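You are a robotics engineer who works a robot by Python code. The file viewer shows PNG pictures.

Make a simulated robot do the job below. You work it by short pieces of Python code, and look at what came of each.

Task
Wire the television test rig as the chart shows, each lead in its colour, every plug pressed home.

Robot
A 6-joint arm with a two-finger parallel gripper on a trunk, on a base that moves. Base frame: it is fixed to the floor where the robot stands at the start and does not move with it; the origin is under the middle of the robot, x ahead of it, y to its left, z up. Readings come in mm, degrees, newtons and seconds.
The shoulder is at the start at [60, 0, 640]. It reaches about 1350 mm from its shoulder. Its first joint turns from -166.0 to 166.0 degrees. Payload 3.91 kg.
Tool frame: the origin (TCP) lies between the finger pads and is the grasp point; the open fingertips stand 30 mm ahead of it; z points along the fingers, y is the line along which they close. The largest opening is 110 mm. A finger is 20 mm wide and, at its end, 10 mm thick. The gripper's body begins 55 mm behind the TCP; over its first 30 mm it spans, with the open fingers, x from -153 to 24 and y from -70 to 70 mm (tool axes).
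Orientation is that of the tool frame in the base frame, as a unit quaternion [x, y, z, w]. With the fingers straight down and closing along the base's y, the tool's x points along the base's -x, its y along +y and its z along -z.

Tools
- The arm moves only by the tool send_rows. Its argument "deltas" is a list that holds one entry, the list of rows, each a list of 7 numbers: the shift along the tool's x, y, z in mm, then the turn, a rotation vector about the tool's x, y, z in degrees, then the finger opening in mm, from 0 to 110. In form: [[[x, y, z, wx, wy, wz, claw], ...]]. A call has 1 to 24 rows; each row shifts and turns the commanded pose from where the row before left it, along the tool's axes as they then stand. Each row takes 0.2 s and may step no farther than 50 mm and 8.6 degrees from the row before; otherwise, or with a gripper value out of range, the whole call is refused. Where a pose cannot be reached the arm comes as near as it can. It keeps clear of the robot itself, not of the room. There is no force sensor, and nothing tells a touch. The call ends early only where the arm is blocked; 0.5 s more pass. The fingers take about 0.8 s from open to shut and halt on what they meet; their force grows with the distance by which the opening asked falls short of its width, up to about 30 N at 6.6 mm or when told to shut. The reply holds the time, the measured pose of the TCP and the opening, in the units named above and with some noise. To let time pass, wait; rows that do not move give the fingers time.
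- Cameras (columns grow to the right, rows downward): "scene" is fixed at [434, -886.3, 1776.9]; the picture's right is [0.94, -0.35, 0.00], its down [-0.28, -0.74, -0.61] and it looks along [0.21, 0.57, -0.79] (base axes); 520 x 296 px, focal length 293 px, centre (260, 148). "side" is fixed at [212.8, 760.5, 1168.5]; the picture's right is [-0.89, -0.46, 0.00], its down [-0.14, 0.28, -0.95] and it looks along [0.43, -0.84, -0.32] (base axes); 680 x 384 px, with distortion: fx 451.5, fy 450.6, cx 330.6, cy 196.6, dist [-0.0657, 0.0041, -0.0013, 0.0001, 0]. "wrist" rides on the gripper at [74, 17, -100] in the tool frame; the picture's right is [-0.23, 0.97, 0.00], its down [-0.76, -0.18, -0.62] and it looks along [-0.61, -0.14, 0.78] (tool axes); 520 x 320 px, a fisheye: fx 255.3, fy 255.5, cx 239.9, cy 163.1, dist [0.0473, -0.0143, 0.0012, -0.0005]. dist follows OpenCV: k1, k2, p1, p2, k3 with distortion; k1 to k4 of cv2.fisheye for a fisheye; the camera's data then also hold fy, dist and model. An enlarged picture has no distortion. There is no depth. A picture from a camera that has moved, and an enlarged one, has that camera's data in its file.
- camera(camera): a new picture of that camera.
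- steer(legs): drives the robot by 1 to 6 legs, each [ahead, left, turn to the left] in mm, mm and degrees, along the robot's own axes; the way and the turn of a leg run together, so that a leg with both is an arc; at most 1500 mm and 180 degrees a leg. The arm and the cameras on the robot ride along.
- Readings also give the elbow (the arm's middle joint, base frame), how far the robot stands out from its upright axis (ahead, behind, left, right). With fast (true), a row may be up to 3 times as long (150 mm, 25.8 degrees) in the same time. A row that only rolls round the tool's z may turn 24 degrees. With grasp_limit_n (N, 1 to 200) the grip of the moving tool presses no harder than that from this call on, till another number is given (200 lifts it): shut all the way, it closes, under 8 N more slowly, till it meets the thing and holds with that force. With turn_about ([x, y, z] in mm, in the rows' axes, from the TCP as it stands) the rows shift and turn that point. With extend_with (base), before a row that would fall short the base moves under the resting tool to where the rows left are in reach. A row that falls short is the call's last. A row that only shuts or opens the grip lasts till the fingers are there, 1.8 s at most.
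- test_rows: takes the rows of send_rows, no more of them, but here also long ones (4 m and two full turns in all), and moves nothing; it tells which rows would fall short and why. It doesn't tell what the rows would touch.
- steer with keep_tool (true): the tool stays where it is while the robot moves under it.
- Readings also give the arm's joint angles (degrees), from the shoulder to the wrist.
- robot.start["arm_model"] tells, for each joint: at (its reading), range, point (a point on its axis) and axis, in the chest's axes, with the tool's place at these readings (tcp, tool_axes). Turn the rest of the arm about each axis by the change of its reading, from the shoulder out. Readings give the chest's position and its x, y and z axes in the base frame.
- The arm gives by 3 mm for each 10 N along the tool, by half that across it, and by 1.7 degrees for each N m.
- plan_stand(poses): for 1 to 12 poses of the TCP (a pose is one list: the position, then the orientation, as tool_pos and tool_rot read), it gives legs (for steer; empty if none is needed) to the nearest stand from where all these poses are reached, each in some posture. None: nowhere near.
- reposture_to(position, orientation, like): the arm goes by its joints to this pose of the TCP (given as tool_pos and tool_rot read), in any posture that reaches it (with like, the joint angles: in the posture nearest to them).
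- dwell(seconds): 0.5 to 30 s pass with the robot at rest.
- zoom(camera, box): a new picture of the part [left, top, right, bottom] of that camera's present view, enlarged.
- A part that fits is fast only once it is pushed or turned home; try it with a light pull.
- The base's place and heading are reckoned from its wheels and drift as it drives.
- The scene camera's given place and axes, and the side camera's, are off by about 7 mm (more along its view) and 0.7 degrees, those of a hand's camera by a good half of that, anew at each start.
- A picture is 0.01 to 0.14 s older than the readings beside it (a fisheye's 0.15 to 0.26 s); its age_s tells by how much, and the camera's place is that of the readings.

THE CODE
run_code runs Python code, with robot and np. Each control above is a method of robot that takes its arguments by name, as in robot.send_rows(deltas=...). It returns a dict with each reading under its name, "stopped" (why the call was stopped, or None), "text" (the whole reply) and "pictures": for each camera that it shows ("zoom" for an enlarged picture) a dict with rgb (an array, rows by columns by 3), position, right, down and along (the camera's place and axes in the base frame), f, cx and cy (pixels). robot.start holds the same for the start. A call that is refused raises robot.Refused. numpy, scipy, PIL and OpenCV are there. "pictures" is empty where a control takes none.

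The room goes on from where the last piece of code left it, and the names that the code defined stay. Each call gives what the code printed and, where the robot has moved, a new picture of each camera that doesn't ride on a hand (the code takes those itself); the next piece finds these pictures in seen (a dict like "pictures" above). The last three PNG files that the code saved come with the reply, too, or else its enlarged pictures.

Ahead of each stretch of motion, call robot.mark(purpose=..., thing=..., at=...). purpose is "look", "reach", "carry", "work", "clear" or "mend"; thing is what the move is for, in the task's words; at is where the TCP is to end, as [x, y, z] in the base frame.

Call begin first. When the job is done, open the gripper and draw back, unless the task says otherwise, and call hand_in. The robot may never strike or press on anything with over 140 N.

Request:
begin()

```text
The code runs in /workdir/runs/start0.
t: 0.0
tool_pos: [468.7, -365.0, 1044.2]
tool_rot: [0.0, 1.0, 0.001, -0.001]
width: 109.9
joint angles: [41.9, -4.8, 0.0, 98.0, 0.0, 86.8, -41.9]
elbow: [57.7, 2.7, 1236.0]
robot x, y, heading: [-6.1, -0.7, 0.1]
stands out: [624.0, 305.0, 305.0, 435.0]
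chest position: [61.3, 0.3, 638.9]
chest axes: [[1.0, 0.0, -0.0022], [0.0, 1.0, 0.0011], [0.0022, -0.0011, 1.0]]
at 0 s; pictures: scene, side
```

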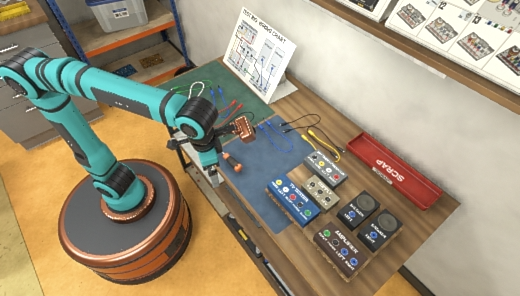

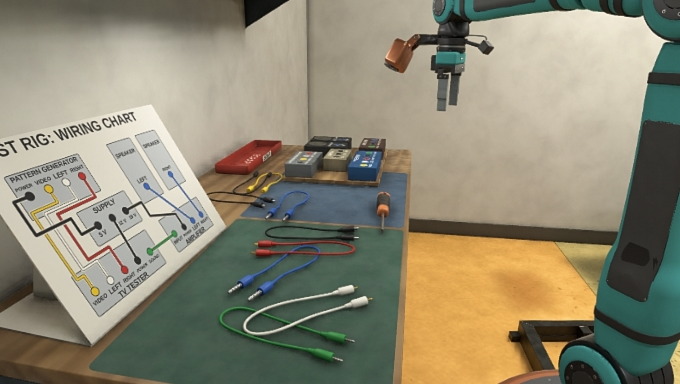

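```python
import json
print({k:(v if k not in('pictures',) else {c:{kk:vv for kk,vv in p.items() if kk!='rgb'} for c,p in v.items()}) for k,v in robot.start.items()})
from PIL import Image
import cv2
def save(p,name):
    Image.fromarray(np.asarray(p['rgb']).astype(np.uint8)).save(name)
r=robot.zoom(camera='side',box=[0,95,240,345]); p=r['pictures']['zoom']; print(p['rgb'].shape,{k:v for k,v in p.items() if k!='rgb'}); save(p,'z1.png')
r=robot.zoom(camera='scene',box=[250,135,420,290]); p=r['pictures']['zoom']; print(p['rgb'].shape); save(p,'z2.png')
r=robot.camera(camera='wrist'); print(r['pictures'].keys()); p=r['pictures']['wrist'];save(p,'w.png'); print({k:v for k,v in p.items() if k!='rgb'})
```

```text
{'stopped': None, 'text': 't: 0.0\ntool_pos: [468.7, -365.0, 1044.2]\ntool_rot: [0.0, 1.0, 0.001, -0.001]\nwidth: 109.9\njoint angles: [41.9, -4.8, 0.0, 98.0, 0.0, 86.8, -41.9]\nelbow: [57.7, 2.7, 1236.0]\nrobot x, y, heading: [-6.1, -0.7, 0.1]\nstands out: [624.0, 305.0, 305.0, 435.0]\nchest position: [61.3, 0.3, 638.9]\nchest axes: [[1.0, 0.0, -0.0022], [0.0, 1.0, 0.0011], [0.0022, -0.0011, 1.0]]', 't': 0.0, 'tool_pos': [468.7, -365.0, 1044.2], 'tool_rot': [0.0, 1.0, 0.001, -0.001], 'width': 109.9, 'joint angles': [41.9, -4.8, 0.0, 98.0, 0.0, 86.8, -41.9], 'elbow': [57.7, 2.7, 1236.0], 'robot x, y, heading': [-6.1, -0.7, 0.1], 'stands out': [624.0, 305.0, 305.0, 435.0], 'chest position': [61.3, 0.3, 638.9], 'chest axes': [[1.0, 0.0, -0.0022], [0.0, 1.0, 0.0011], [0.0022, -0.0011, 1.0]], 'pictures': {'scene': {'position': array([ 434. , -886.3, 1776.9]), 'right': array([ 0.9367, -0.3501,  0.    ]), 'down': array([-0.2782, -0.7441, -0.6073]), 'along': array([ 0.2127,  0.5689, -0.7944]), 'f': 292.6, 'cx': 260.0, 'cy': 148.0, 'age_s': 0.038}, 'wrist': {'position': array([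 395.3, -348.2, 1144.6]), 'right': array([0.2273, 0.9738, 0.0016]), 'down': array([ 0.7627, -0.1791,  0.6213]), 'along': array([ 0.6054, -0.14  , -0.7836]), 'f': 255.3, 'cx': 239.9, 'cy': 163.1, 'fy': 255.5, 'dist': array([ 0.0473, -0.0143,  0.0012, -0.0005]), 'model': 'fisheye', 'age_s': 0.221}, 'side': {'position': array([ 212.8,  760.5, 1168.5]), 'right': array([-0.8904, -0.4552,  0.    ]), 'down': array([-0.1448,  0.2832, -0.9481]), 'along': array([ 0.4316, -0.8442, -0.318 ]), 'f': 451.5, 'cx': 330.6, 'cy': 196.6, 'fy': 450.6, 'dist': array([-0.0657,  0.0041, -0.0013,  0.0001,  0.    ]), 'model': 'radial', 'age_s': 0.044}}, 'arm_model': {'at': [41.86, -4.82, 0.0, 97.97, 0.04, 86.79, -41.85], 'range': [[-164.0, 164.0], [-84.0, 118.0], [0.0, 0.0], [2.0, 147.0], [-164.0, 164.0], [-115.0, 115.0], [-172.0, 172.0]], 'point': [[-1.1, 0.5, -149.3], [-1.4, 0.7, 0.7], [-12.9, 10.9, 177.8], [-5.5, 3.9, 595.2], [126.5, -114.5, 632.2], [403.3, -362.4, 612.7], [403.5, -362.5, 542.7]], 'axis': [[0.0022, -0.0011, -1.0], [0.6674, 0.7447, 0.0006], [0.0, 0.0, 0.0], [0.6674, 0.7447, 0.0006], [0.7437, -0.6664, -0.0525], [0.6674, 0.7447, 0.0014], [0.0035, -0.0013, -1.0]], 'slides': [False, False, False, False, False, False, False], 'tcp': [404.0, -362.7, 407.7], 'tool_axes': [[-1.0, 0.0002, -0.0035], [0.0002, 1.0, -0.0013], [0.0035, -0.0013, -1.0]]}}
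(385, 680, 3) {'position': array([ 212.8,  760.5, 1168.5]), 'right': array([-0.8904, -0.4552,  0.    ]), 'down': array([-0.1448,  0.2832, -0.9481]), 'along': array([ 0.4316, -0.8442, -0.318 ]), 'f': 663.6, 'cx': 547.3, 'cy': 155.1, 'age_s': 0.044}
(296, 520, 3)
dict_keys(['wrist'])
{'position': array([ 395.3, -348.2, 1144.6]), 'right': array([0.2273, 0.9738, 0.0016]), 'down': array([ 0.7627, -0.1791,  0.6213]), 'along': array([ 0.6054, -0.14  , -0.7836]), 'f': 255.3, 'cx': 239.9, 'cy': 163.1, 'fy': 255.5, 'dist': array([ 0.0473, -0.0143,  0.0012, -0.0005]), 'model': 'fisheye', 'age_s': 0.221}
at 0 s; pictures: z1.png, z2.png, w.png
```

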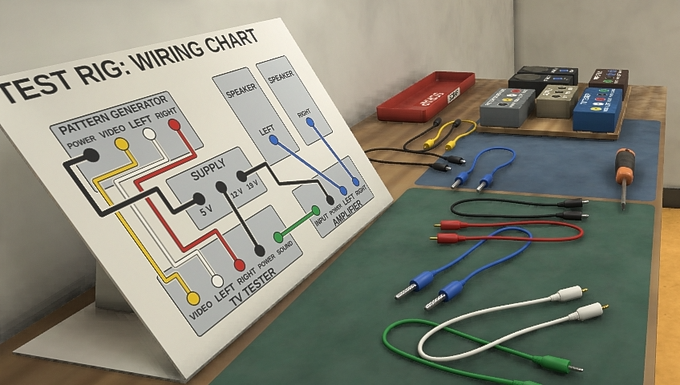

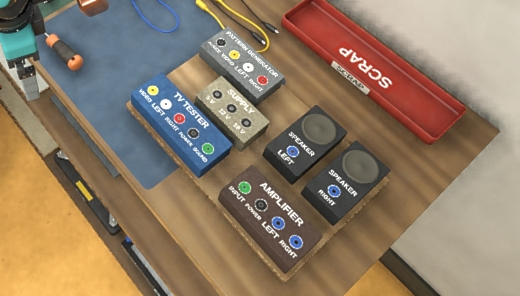

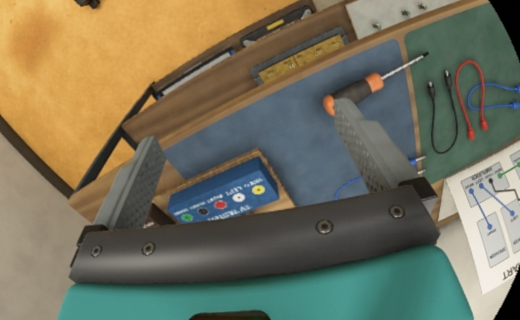

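```python
def zm(cam,box,name=None,scale=1):
    r=robot.zoom(camera=cam,box=box); p=r['pictures']['zoom']
    if name:
        im=Image.fromarray(np.asarray(p['rgb']).astype(np.uint8))
        if scale!=1: im=im.resize((int(im.width*scale),int(im.height*scale)),Image.LANCZOS)
        im.save(name)
    return p
zm('side',[0,140,150,240],'z1.png',1.5)
zm('side',[50,215,200,320],'z2.png',1.5)
zm('side',[90,165,240,270],'z3.png',1.5)
```

```text
at 0 s; pictures: z1.png, z2.png, z3.png
```

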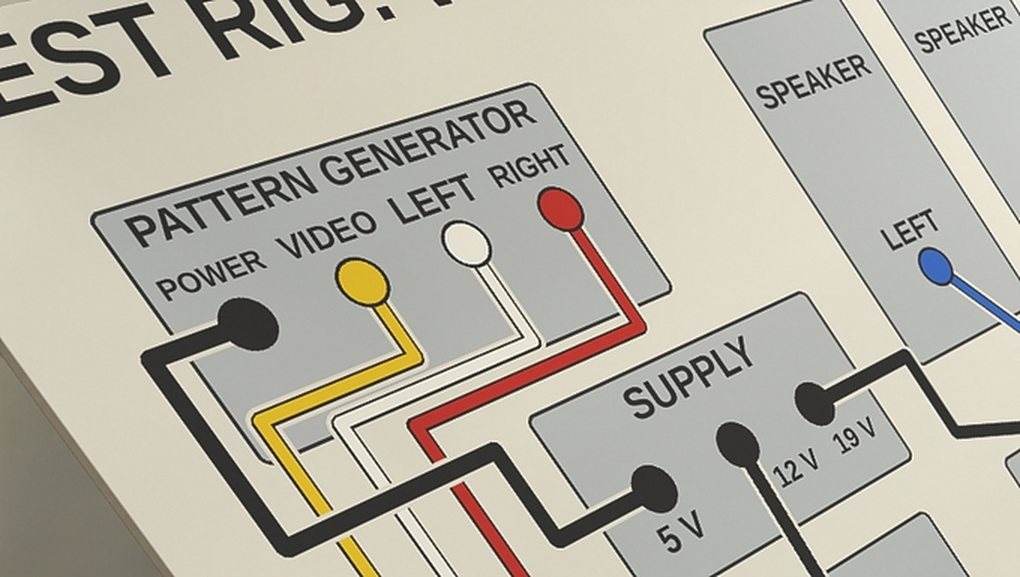

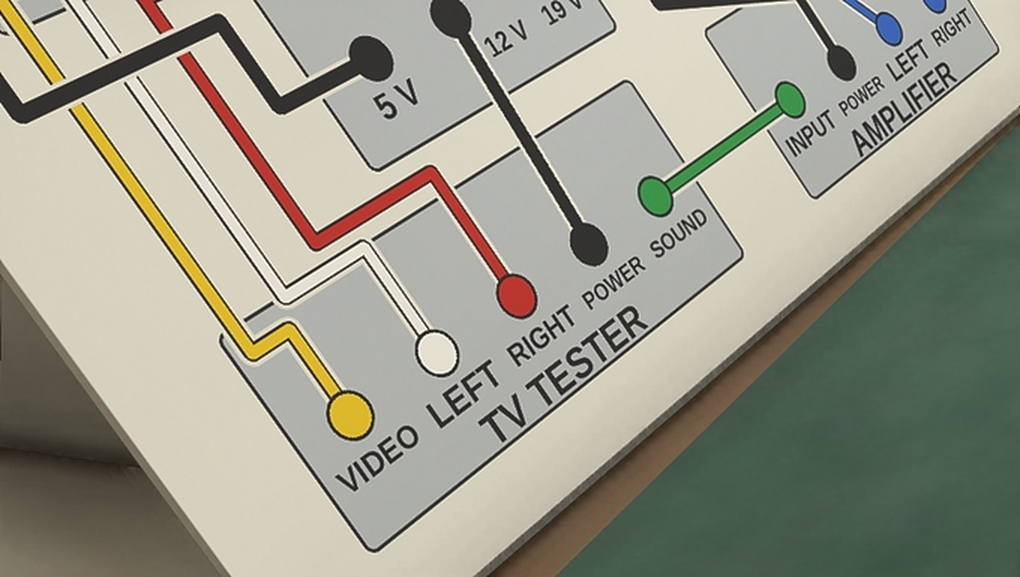

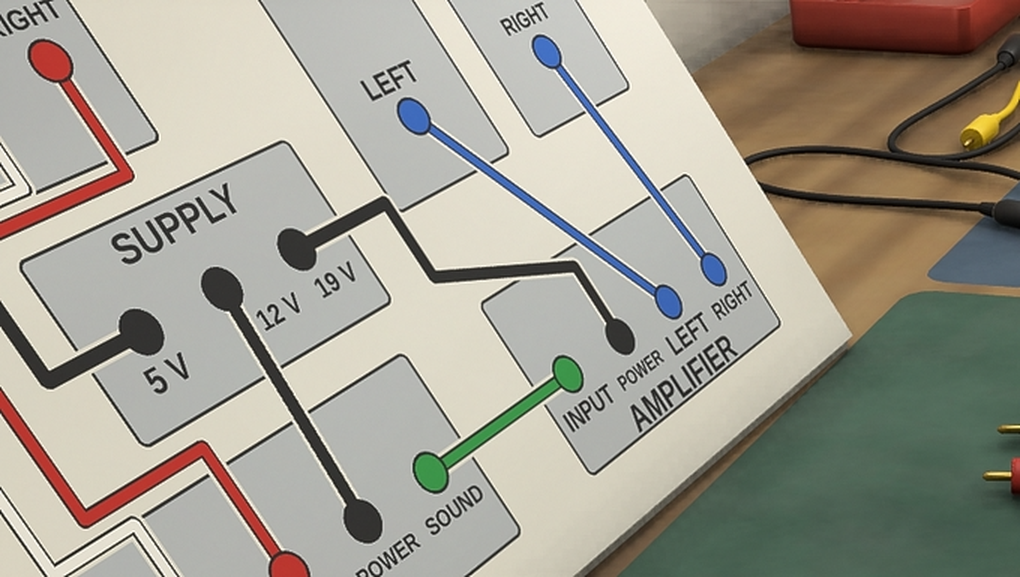

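```python
zm('scene',[160,60,290,135],'z1.png',2)
zm('scene',[240,100,360,170],'z2.png',2)
zm('side',[200,215,400,375],'z3.png',1.7)
```

```text
at 0 s; pictures: z1.png, z2.png, z3.png
```

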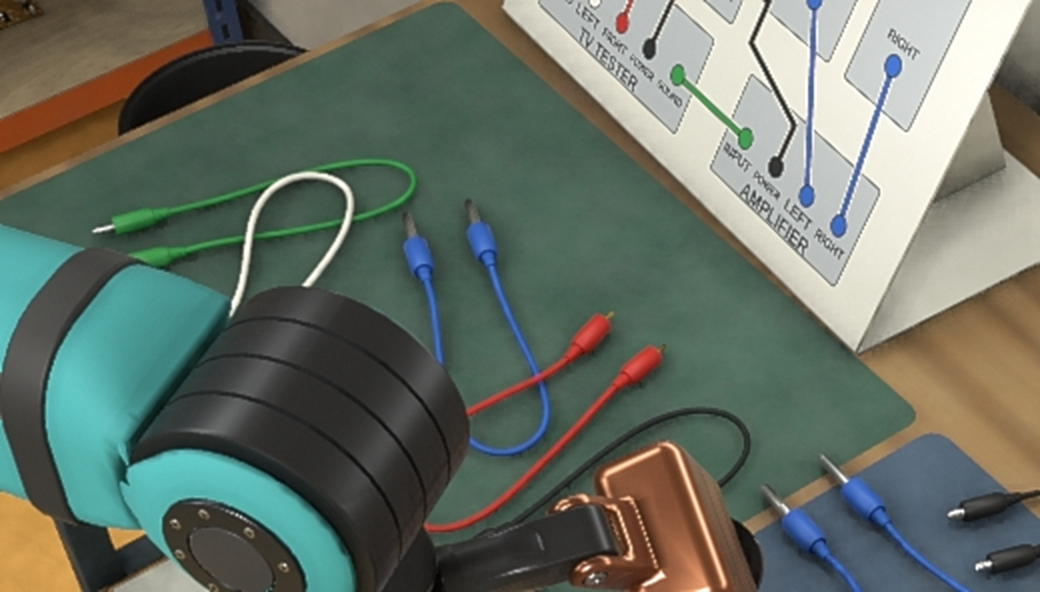

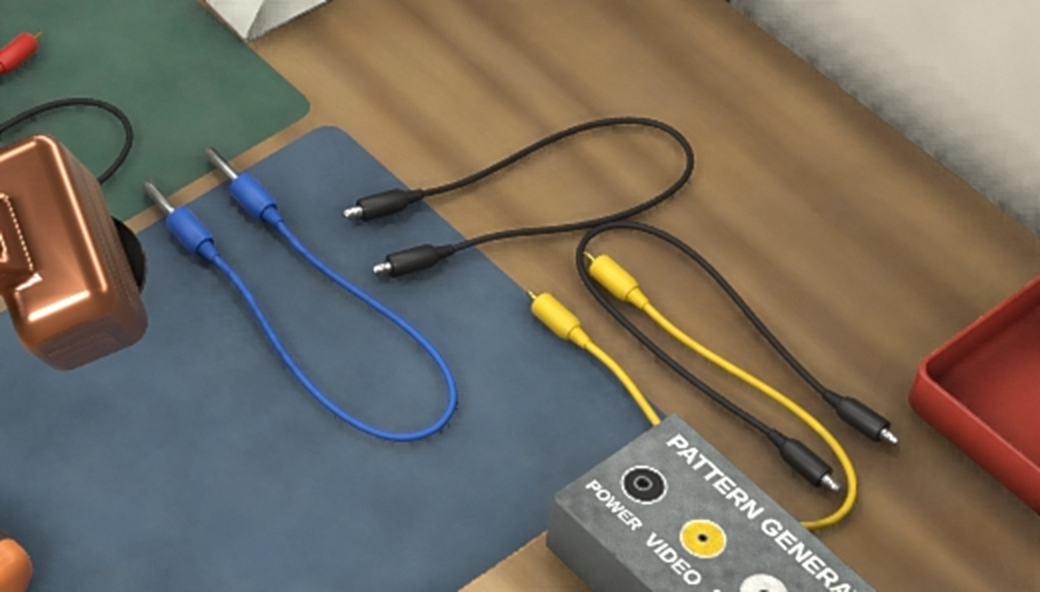

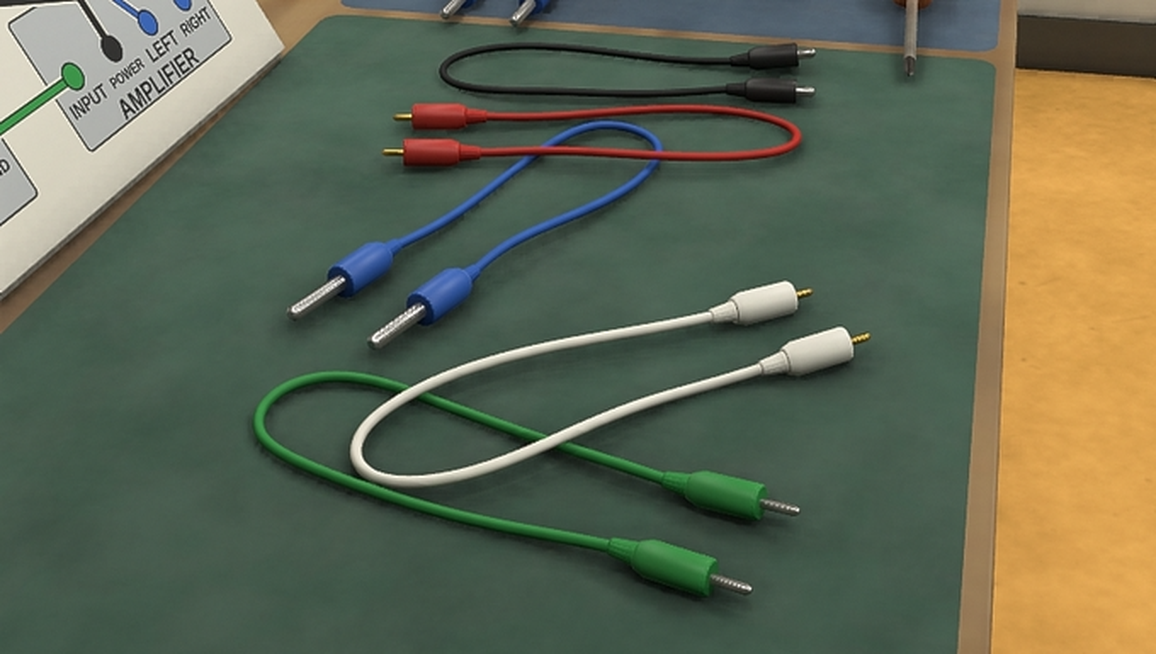

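```python
G1=zm('side',[370,0,520,120],'z1.png',1.7)
B1=zm('side',[275,125,395,193],'z2.png',1.7)
G2=zm('scene',[165,95,275,195],'z3.png',2)
for p in (G1,B1,G2): print({k:v for k,v in p.items() if k!='rgb'})
```

```text
{'position': array([ 212.8,  760.5, 1168.5]), 'right': array([-0.8904, -0.4552,  0.    ]), 'down': array([-0.1448,  0.2832, -0.9481]), 'along': array([ 0.4316, -0.8442, -0.318 ]), 'f': 1394.2, 'cx': -20.5, 'cy': 622.2, 'age_s': 0.044}
{'position': array([ 212.8,  760.5, 1168.5]), 'right': array([-0.8904, -0.4552,  0.    ]), 'down': array([-0.1448,  0.2832, -0.9481]), 'along': array([ 0.4316, -0.8442, -0.318 ]), 'f': 2542.8, 'cx': 314.9, 'cy': 405.1, 'age_s': 0.044}
{'position': array([ 434. , -886.3, 1776.9]), 'right': array([ 0.9367, -0.3501,  0.    ]), 'down': array([-0.2782, -0.7441, -0.6073]), 'along': array([ 0.2127,  0.5689, -0.7944]), 'f': 866.1, 'cx': 378.4, 'cy': 156.9, 'age_s': 0.038}
at 0 s; pictures: z1.png, z2.png, z3.png
```

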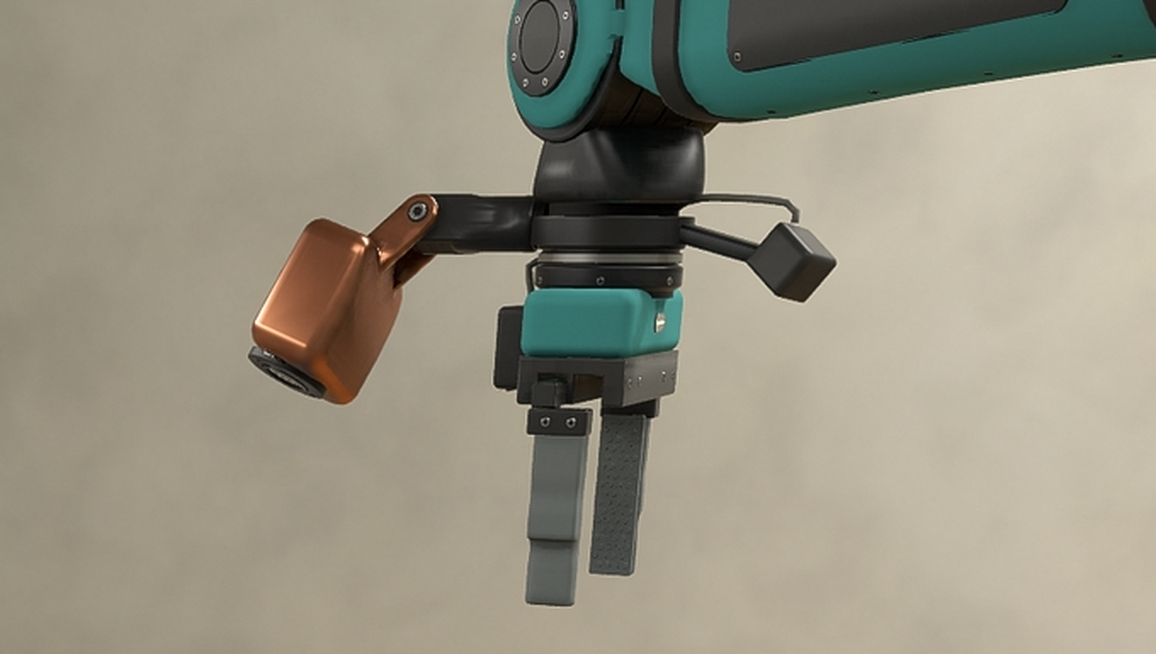

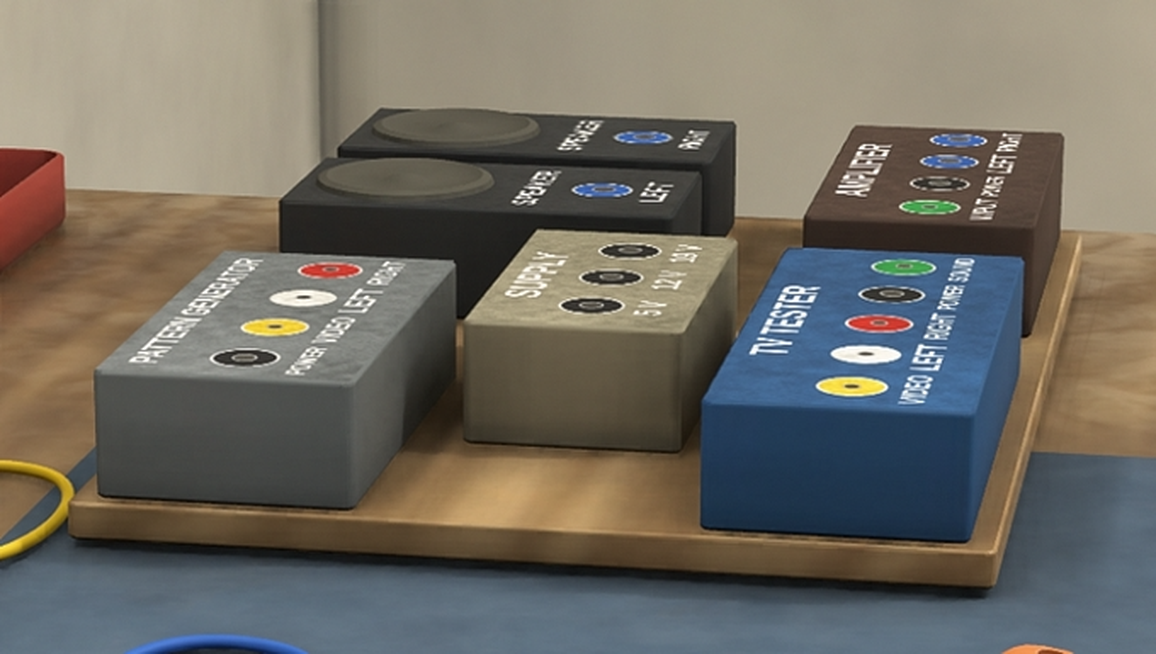

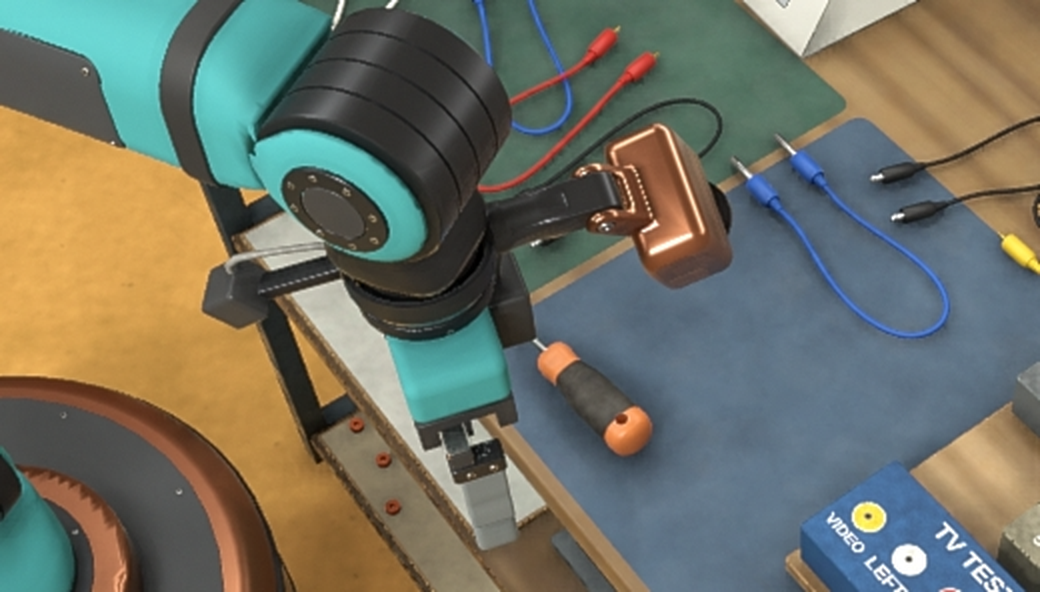

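```python
S1=zm('scene',[262,172,349,226],'z1.png',2)
S2=zm('scene',[285,148,372,200],'z2.png',2)
S3=zm('scene',[305,205,410,280],'z3.png',2)
for p in (S1,S2,S3): print({k:v for k,v in p.items() if k!='rgb'})
```

```text
{'position': array([ 434. , -886.3, 1776.9]), 'right': array([ 0.9367, -0.3501,  0.    ]), 'down': array([-0.2782, -0.7441, -0.6073]), 'along': array([ 0.2127,  0.5689, -0.7944]), 'f': 1603.9, 'cx': 10.6, 'cy': -131.6, 'age_s': 0.038}
{'position': array([ 434. , -886.3, 1776.9]), 'right': array([ 0.9367, -0.3501,  0.    ]), 'down': array([-0.2782, -0.7441, -0.6073]), 'along': array([ 0.2127,  0.5689, -0.7944]), 'f': 1665.6, 'cx': -129.9, 'cy': 0.0, 'age_s': 0.038}
{'position': array([ 434. , -886.3, 1776.9]), 'right': array([ 0.9367, -0.3501,  0.    ]), 'down': array([-0.2782, -0.7441, -0.6073]), 'along': array([ 0.2127,  0.5689, -0.7944]), 'f': 1154.8, 'cx': -124.8, 'cy': -225.0, 'age_s': 0.038}
at 0 s; pictures: z1.png, z2.png, z3.png
```

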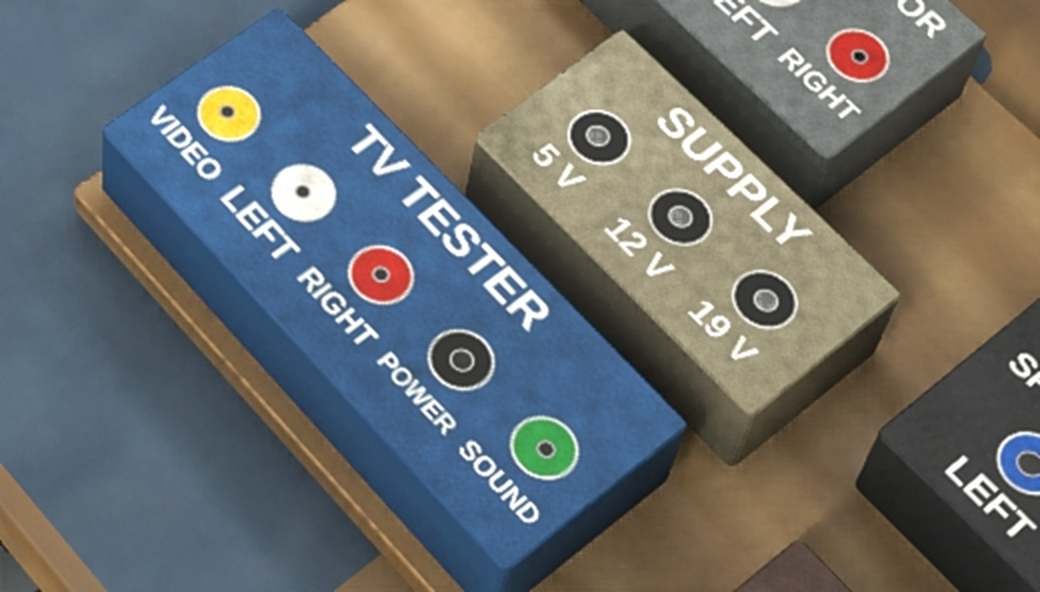

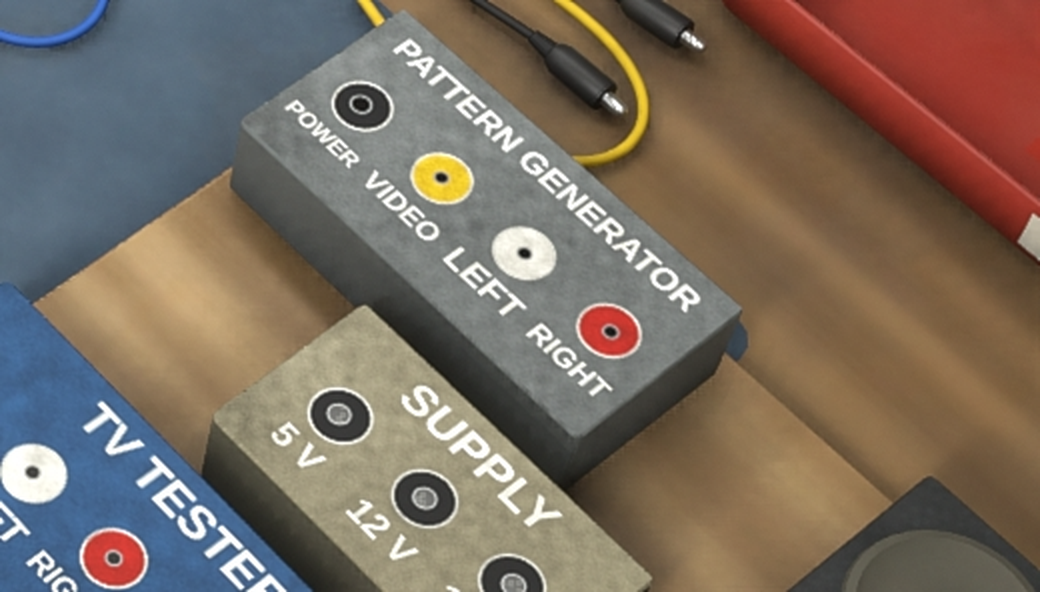

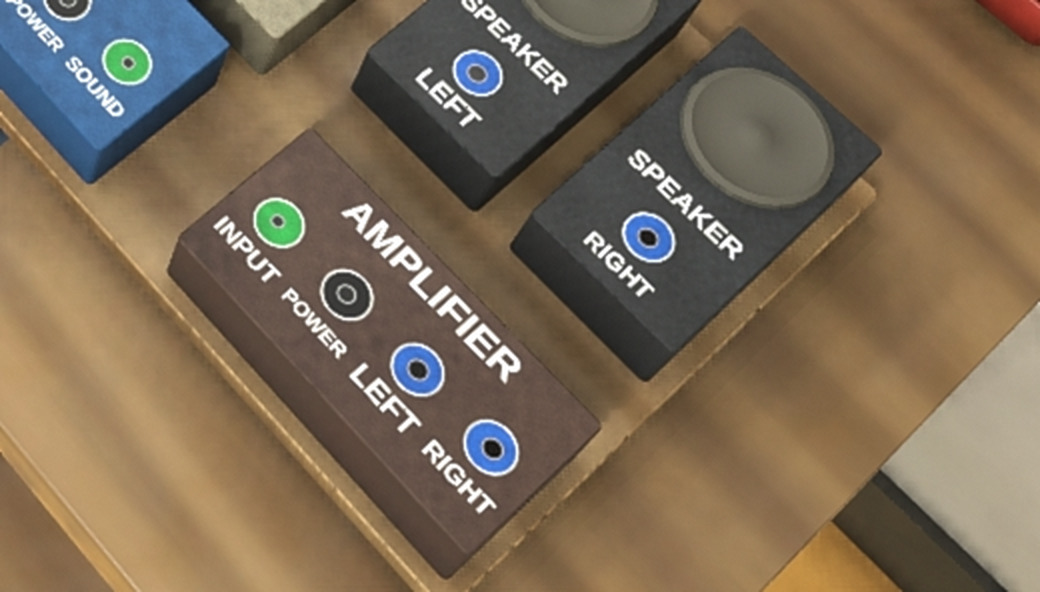

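```python
from scipy.spatial.transform import Rotation as Rot
from scipy.optimize import least_squares
np.set_printoptions(precision=2,suppress=True,linewidth=160)
def camR(p):
    M=np.array([p['right'],p['down'],p['along']],float)
    U,_,Vt=np.linalg.svd(M); return U@Vt
def ray(p,u,v,s=1):
    # (u,v) in displayed picture scaled by s (continuous coords)
    d=np.array([(u/s-p['cx'])/p['f'],(v/s-p['cy'])/p['f'],1.0])
    d=camR(p).T@d
    return np.array(p['position'],float),d/np.linalg.norm(d)
def tri(rays):
    A=np.zeros((3,3));b=np.zeros(3)
    for o,d in rays:
        M=np.eye(3)-np.outer(d,d);A+=M;b+=M@o
    X=np.linalg.solve(A,b)
    return X,[float(np.linalg.norm((np.eye(3)-np.outer(d,d))@(X-o))) for o,d in rays]
def onz(r,z):
    o,d=r; return o+d*(z-o[2])/d[2]
obs={
'TV_V':((S1,228,112),(851,386)),'TV_L':((S1,303,191),(865,354)),'TV_R':((S1,381,274),(878,323)),'TV_P':((S1,461,360),(891,294)),'TV_S':((S1,545,449),(903,267)),
'S5':((S1,598,136),(590,306)),'S12':((S1,680,216),(610,277)),'S19':((S1,765,299),(629,251)),
'PG_P':((S2,362,104),(244,357)),'PG_V':((S2,442,177),(274,327)),'PG_L':((S2,524,253),(302,298)),'PG_R':((S2,610,331),(329,270)),
'A_I':((S3,278,221),(927,207)),'A_P':((S3,346,294),(938,183)),'A_L':((S3,418,369),(948,162)),'A_R':((S3,492,447),(958,140)),
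'SP_L':((S3,477,73),(601,190)),'SP_R':((S3,648,237),(642,138))}
for k,((p,u,v),(a,b)) in obs.items():
    X,e=tri([ray(p,u,v,2),ray(B1,a,b,1.7)]); print(k,X,np.round(e,1))
L1=zm('scene',[160,60,290,135]);L2=zm('scene',[240,100,360,170]);L3=zm('side',[200,215,400,375])
for k,(a,b) in {'green':((95,231),(800,511)),'blueA':((468,200),(290,316)),'blueB':((405,214),(370,346)),'redA':((612,312),(384,153)),'redB':((665,345),(394,117))}.items():
    X,e=tri([ray(L1,*a,2),ray(L3,*b,1.7)]); print(k,X,np.round(e,1))
print(tri([ray(L1,95,231,2),ray(L3,752,590,1.7)]))
```

```text
TV_V [ 694.6  -391.    845.03] [1.6 1.6]
TV_L [ 705.85 -427.74  845.36] [1.5 1.5]
TV_R [ 717.17 -464.84  845.75] [1.4 1.4]
TV_P [ 728.23 -501.8   846.09] [1.4 1.4]
TV_S [ 739.53 -538.78  846.26] [1.2 1.2]
S5 [ 806.71 -442.98  845.79] [1.9 1.9]
S12 [ 817.87 -479.88  846.45] [1.7 1.7]
S19 [ 829.07 -516.65  846.66] [1.5 1.5]
PG_P [ 869.99 -335.03  845.74] [2.2 2.2]
PG_V [ 881.26 -371.95  845.87] [2.1 2.1]
PG_L [ 892.43 -408.86  846.06] [2.2 2.2]
PG_R [ 903.74 -445.92  846.48] [2. 2.]
A_I [ 766.22 -624.77  847.3 ] [1.1 1.1]
A_P [ 777.15 -661.78  847.87] [1. 1.]
A_L [ 788.56 -698.6   847.87] [0.5 0.5]
A_R [ 799.57 -735.32  848.58] [0.3 0.3]
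SP_L [ 878.73 -596.2   847.54] [1.5 1.5]
SP_R [ 905.56 -684.48  848.32] [1.1 1.1]
green [410.33 306.81 803.5 ] [0.7 0.7]
blueA [643.8  271.62 791.02] [3.7 3.7]
blueB [602.77 273.75 790.05] [3.8 3.8]
redA [697.91 137.33 793.26] [3.2 3.2]
redB [719.67  99.83 792.03] [3.3 3.3]
(array([413.04, 329.44, 786.47]), [2.59407509957417, 2.59407509957411])
at 0 s; pictures: 017_zoom.png, 018_zoom.png, 019_zoom.png
```

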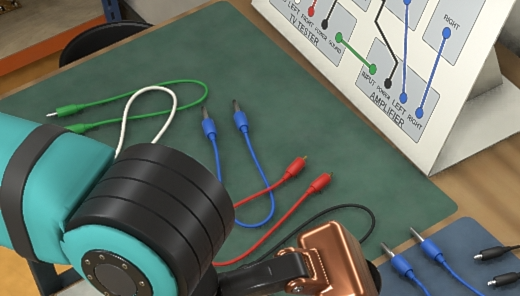

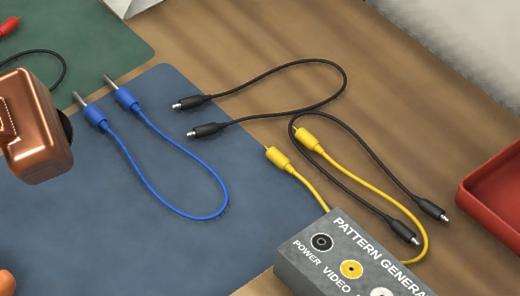

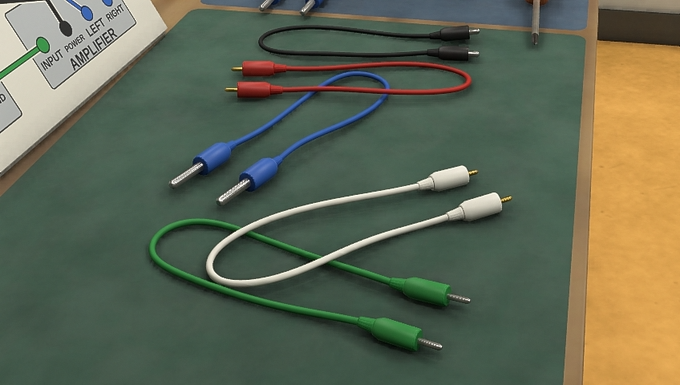

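```python
import os,glob
def proj(p,X):
    X=np.asarray(X,float)
    c=(X-np.array(p['position']))@camR(p).T
    return np.stack([p['cx']+p['f']*c[...,0]/c[...,2],p['cy']+p['f']*c[...,1]/c[...,2]],-1),c[...,2]
def tiles(cam,box,k=6):
    W,H={'scene':(520,296),'side':(680,384),'wrist':(520,320)}[cam]
    w,h=W/k,H/k
    nx=max(1,int(np.ceil((box[2]-box[0]-w)/(w*0.92)))+1); ny=max(1,int(np.ceil((box[3]-box[1]-h)/(h*0.92)))+1)
    out=[]
    for x in np.linspace(box[0],box[2]-w,nx):
        for y in np.linspace(box[1],box[3]-h,ny):
            out.append(robot.zoom(camera=cam,box=[float(x),float(y),float(x+w),float(y+h)])['pictures']['zoom'])
    return out
def ortho(ts,xr,yr,z,res=1.0):
    # picture: up = +x, right = -y
    xs=np.arange(xr[1],xr[0],-res); ys=np.arange(yr[1],yr[0],-res)
    Y,X=np.meshgrid(ys,xs); P=np.stack([X,Y,np.full_like(X,z)],-1)
    acc=np.zeros(X.shape+(3,));wt=np.zeros(X.shape)
    for p in ts:
        uv,dep=proj(p,P); H,W=p['rgb'].shape[:2]
        u=(uv[...,0]-0.5).astype(np.float32);v=(uv[...,1]-0.5).astype(np.float32)
        w=np.clip(np.minimum(np.minimum(u,W-1-u),np.minimum(v,H-1-v)),0,20)*(dep>0)
        acc+=cv2.remap(np.asarray(p['rgb']).astype(np.float32),u,v,cv2.INTER_LINEAR)*w[...,None];wt+=w
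    return (acc/np.maximum(wt,1e-6)[...,None]).astype(np.uint8)
def grid(im,xr,yr,res,step=100):
    im=np.ascontiguousarray(im.copy())
    for x in np.arange(np.ceil(xr[0]/step)*step,xr[1],step):
        r=int((xr[1]-x)/res); cv2.line(im,(0,r),(im.shape[1],r),(255,255,255),1) if False else None
        cv2.putText(im,str(int(x)),(2,r+4),0,0.4,(255,255,0),1)
        for y in np.arange(np.ceil(yr[0]/step)*step,yr[1],step):
            c=int((yr[1]-y)/res); cv2.drawMarker(im,(c,r),(255,0,255),cv2.MARKER_CROSS,7,1)
    for y in np.arange(np.ceil(yr[0]/step)*step,yr[1],step):
        c=int((yr[1]-y)/res); cv2.putText(im,str(int(y)),(c-14,12),0,0.4,(255,255,0),1)
    return im
import time
t0=time.time()
TS0=tiles('scene',[155,55,465,296]); print(len(TS0),time.time()-t0)
TD0=tiles('side',[190,130,420,375]); print(len(TD0),time.time()-t0)
xr=(300,1200);yr=(-950,550)
Image.fromarray(grid(ortho(TS0,xr,yr,792,1.0),xr,yr,1.0)).save('o1.png')
Image.fromarray(grid(ortho(TD0,xr,yr,792,1.0),xr,yr,1.0)).save('o2.png')
```

```text
24 9.024584531784058
15 20.24149513244629
at 0 s; pictures: o1.png, o2.png
```

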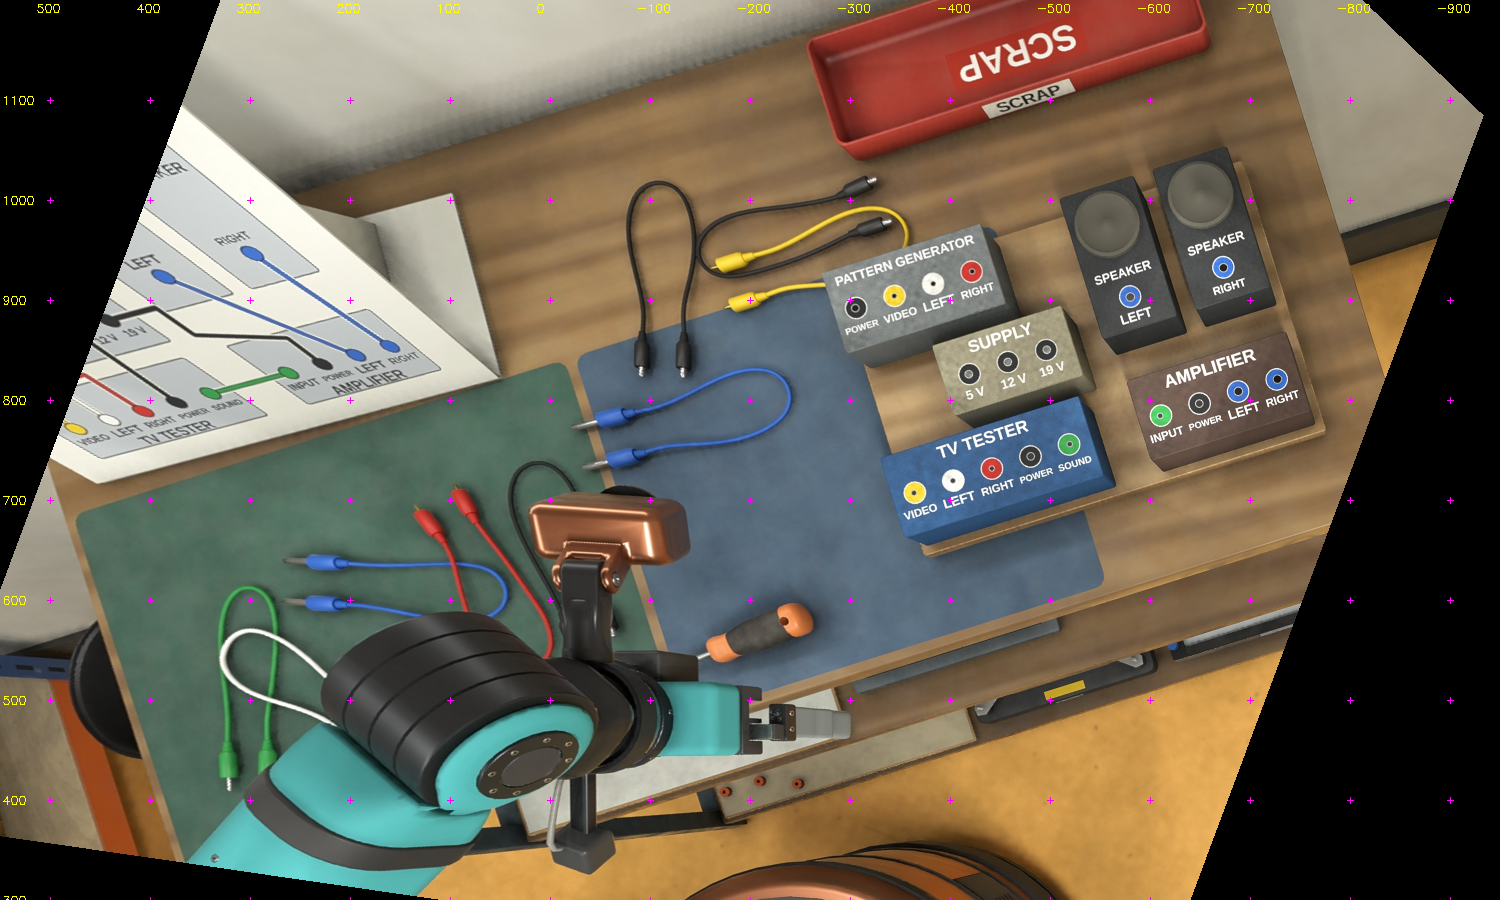

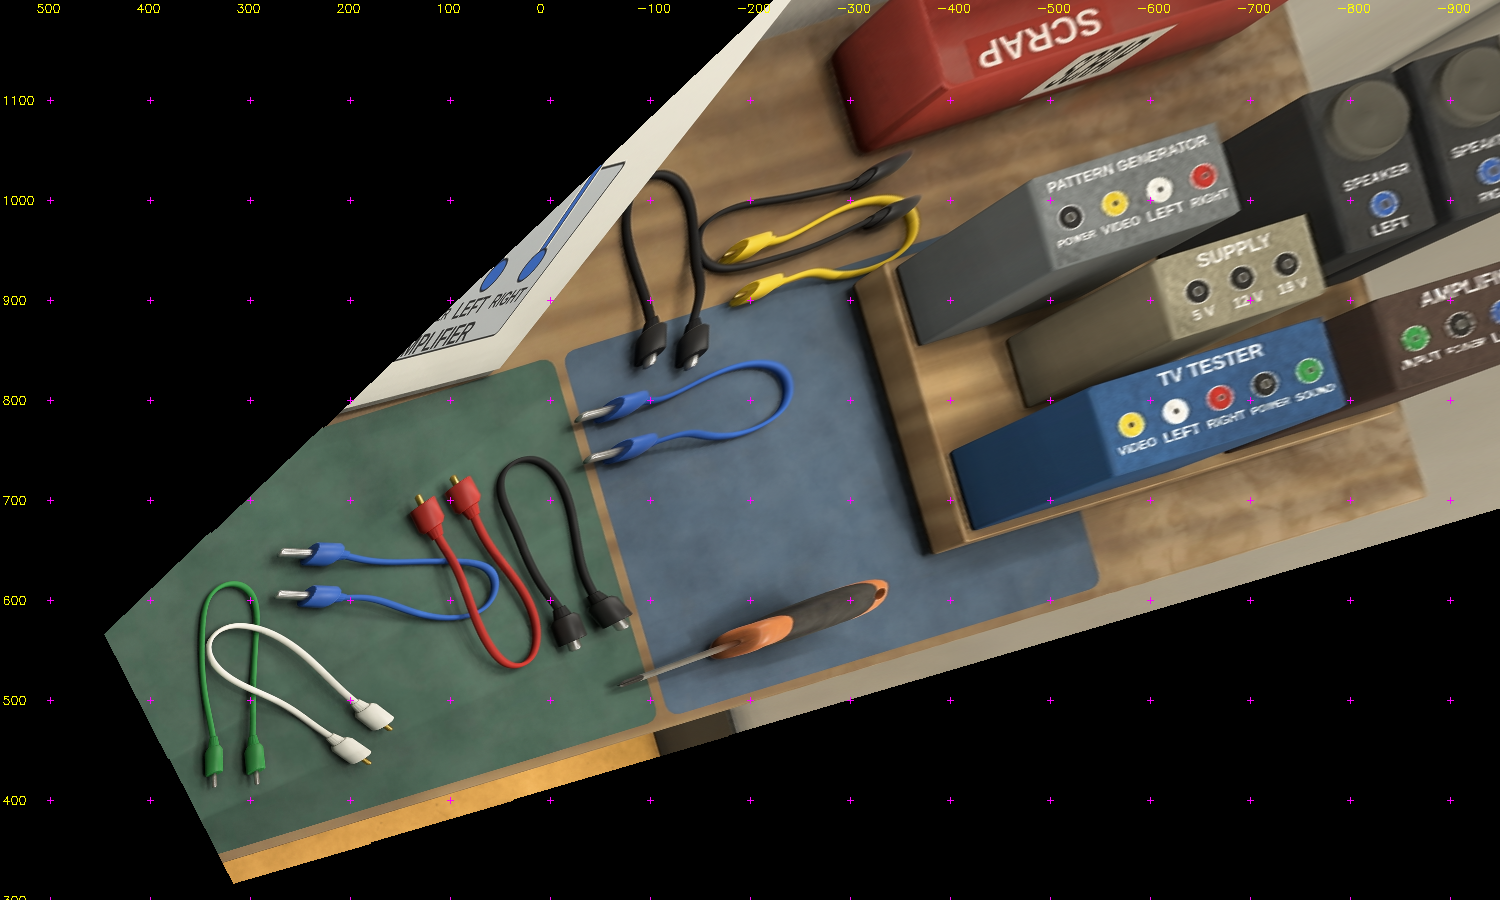

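```python
for i in range(4):
    r=robot.camera(camera='wrist'); print(r.keys() if i==0 else '', r.get('tool_pos'),r.get('tool_rot'),r.get('joint angles'),r['pictures']['wrist']['position'],r['pictures']['wrist']['along'].tolist())
print(r['text'])
W1=zm('wrist',[150,150,290,236],'z1.png',2)
W2=zm('wrist',[400,40,520,150],'z2.png',2)
W3=zm('wrist',[80,70,440,290],'z3.png',2)
for p in (W1,W2,W3): print({k:v for k,v in p.items() if k!='rgb'})
```

```text
dict_keys(['stopped', 'text', 'taken', 'pictures']) None None None [ 395.3 -348.2 1144.6] [0.6054, -0.14, -0.7836]
 None None None [ 395.3 -348.2 1144.6] [0.6054, -0.14, -0.7836]
 None None None [ 395.3 -348.2 1144.6] [0.6054, -0.14, -0.7836]
 None None None [ 395.3 -348.2 1144.6] [0.6054, -0.14, -0.7836]
taken
{'position': array([ 395.3, -348.2, 1144.6]), 'right': array([0.23, 0.97, 0.  ]), 'down': array([ 0.76, -0.18,  0.62]), 'along': array([ 0.61, -0.14, -0.78]), 'f': 900.5, 'cx': 336.8, 'cy': 147.1, 'age_s': 0.221}
{'position': array([ 395.3, -348.2, 1144.6]), 'right': array([0.23, 0.97, 0.  ]), 'down': array([ 0.76, -0.18,  0.62]), 'along': array([ 0.61, -0.14, -0.78]), 'f': 249.2, 'cx': -14.7, 'cy': 534.3, 'age_s': 0.221}
{'position': array([ 395.3, -348.2, 1144.6]), 'right': array([0.23, 0.97, 0.  ]), 'down': array([ 0.76, -0.18,  0.62]), 'along': array([ 0.61, -0.14, -0.78]), 'f': 282.1, 'cx': 218.7, 'cy': 231.0, 'age_s': 0.221}
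at 0 s; pictures: z1.png, z2.png, z3.png
```

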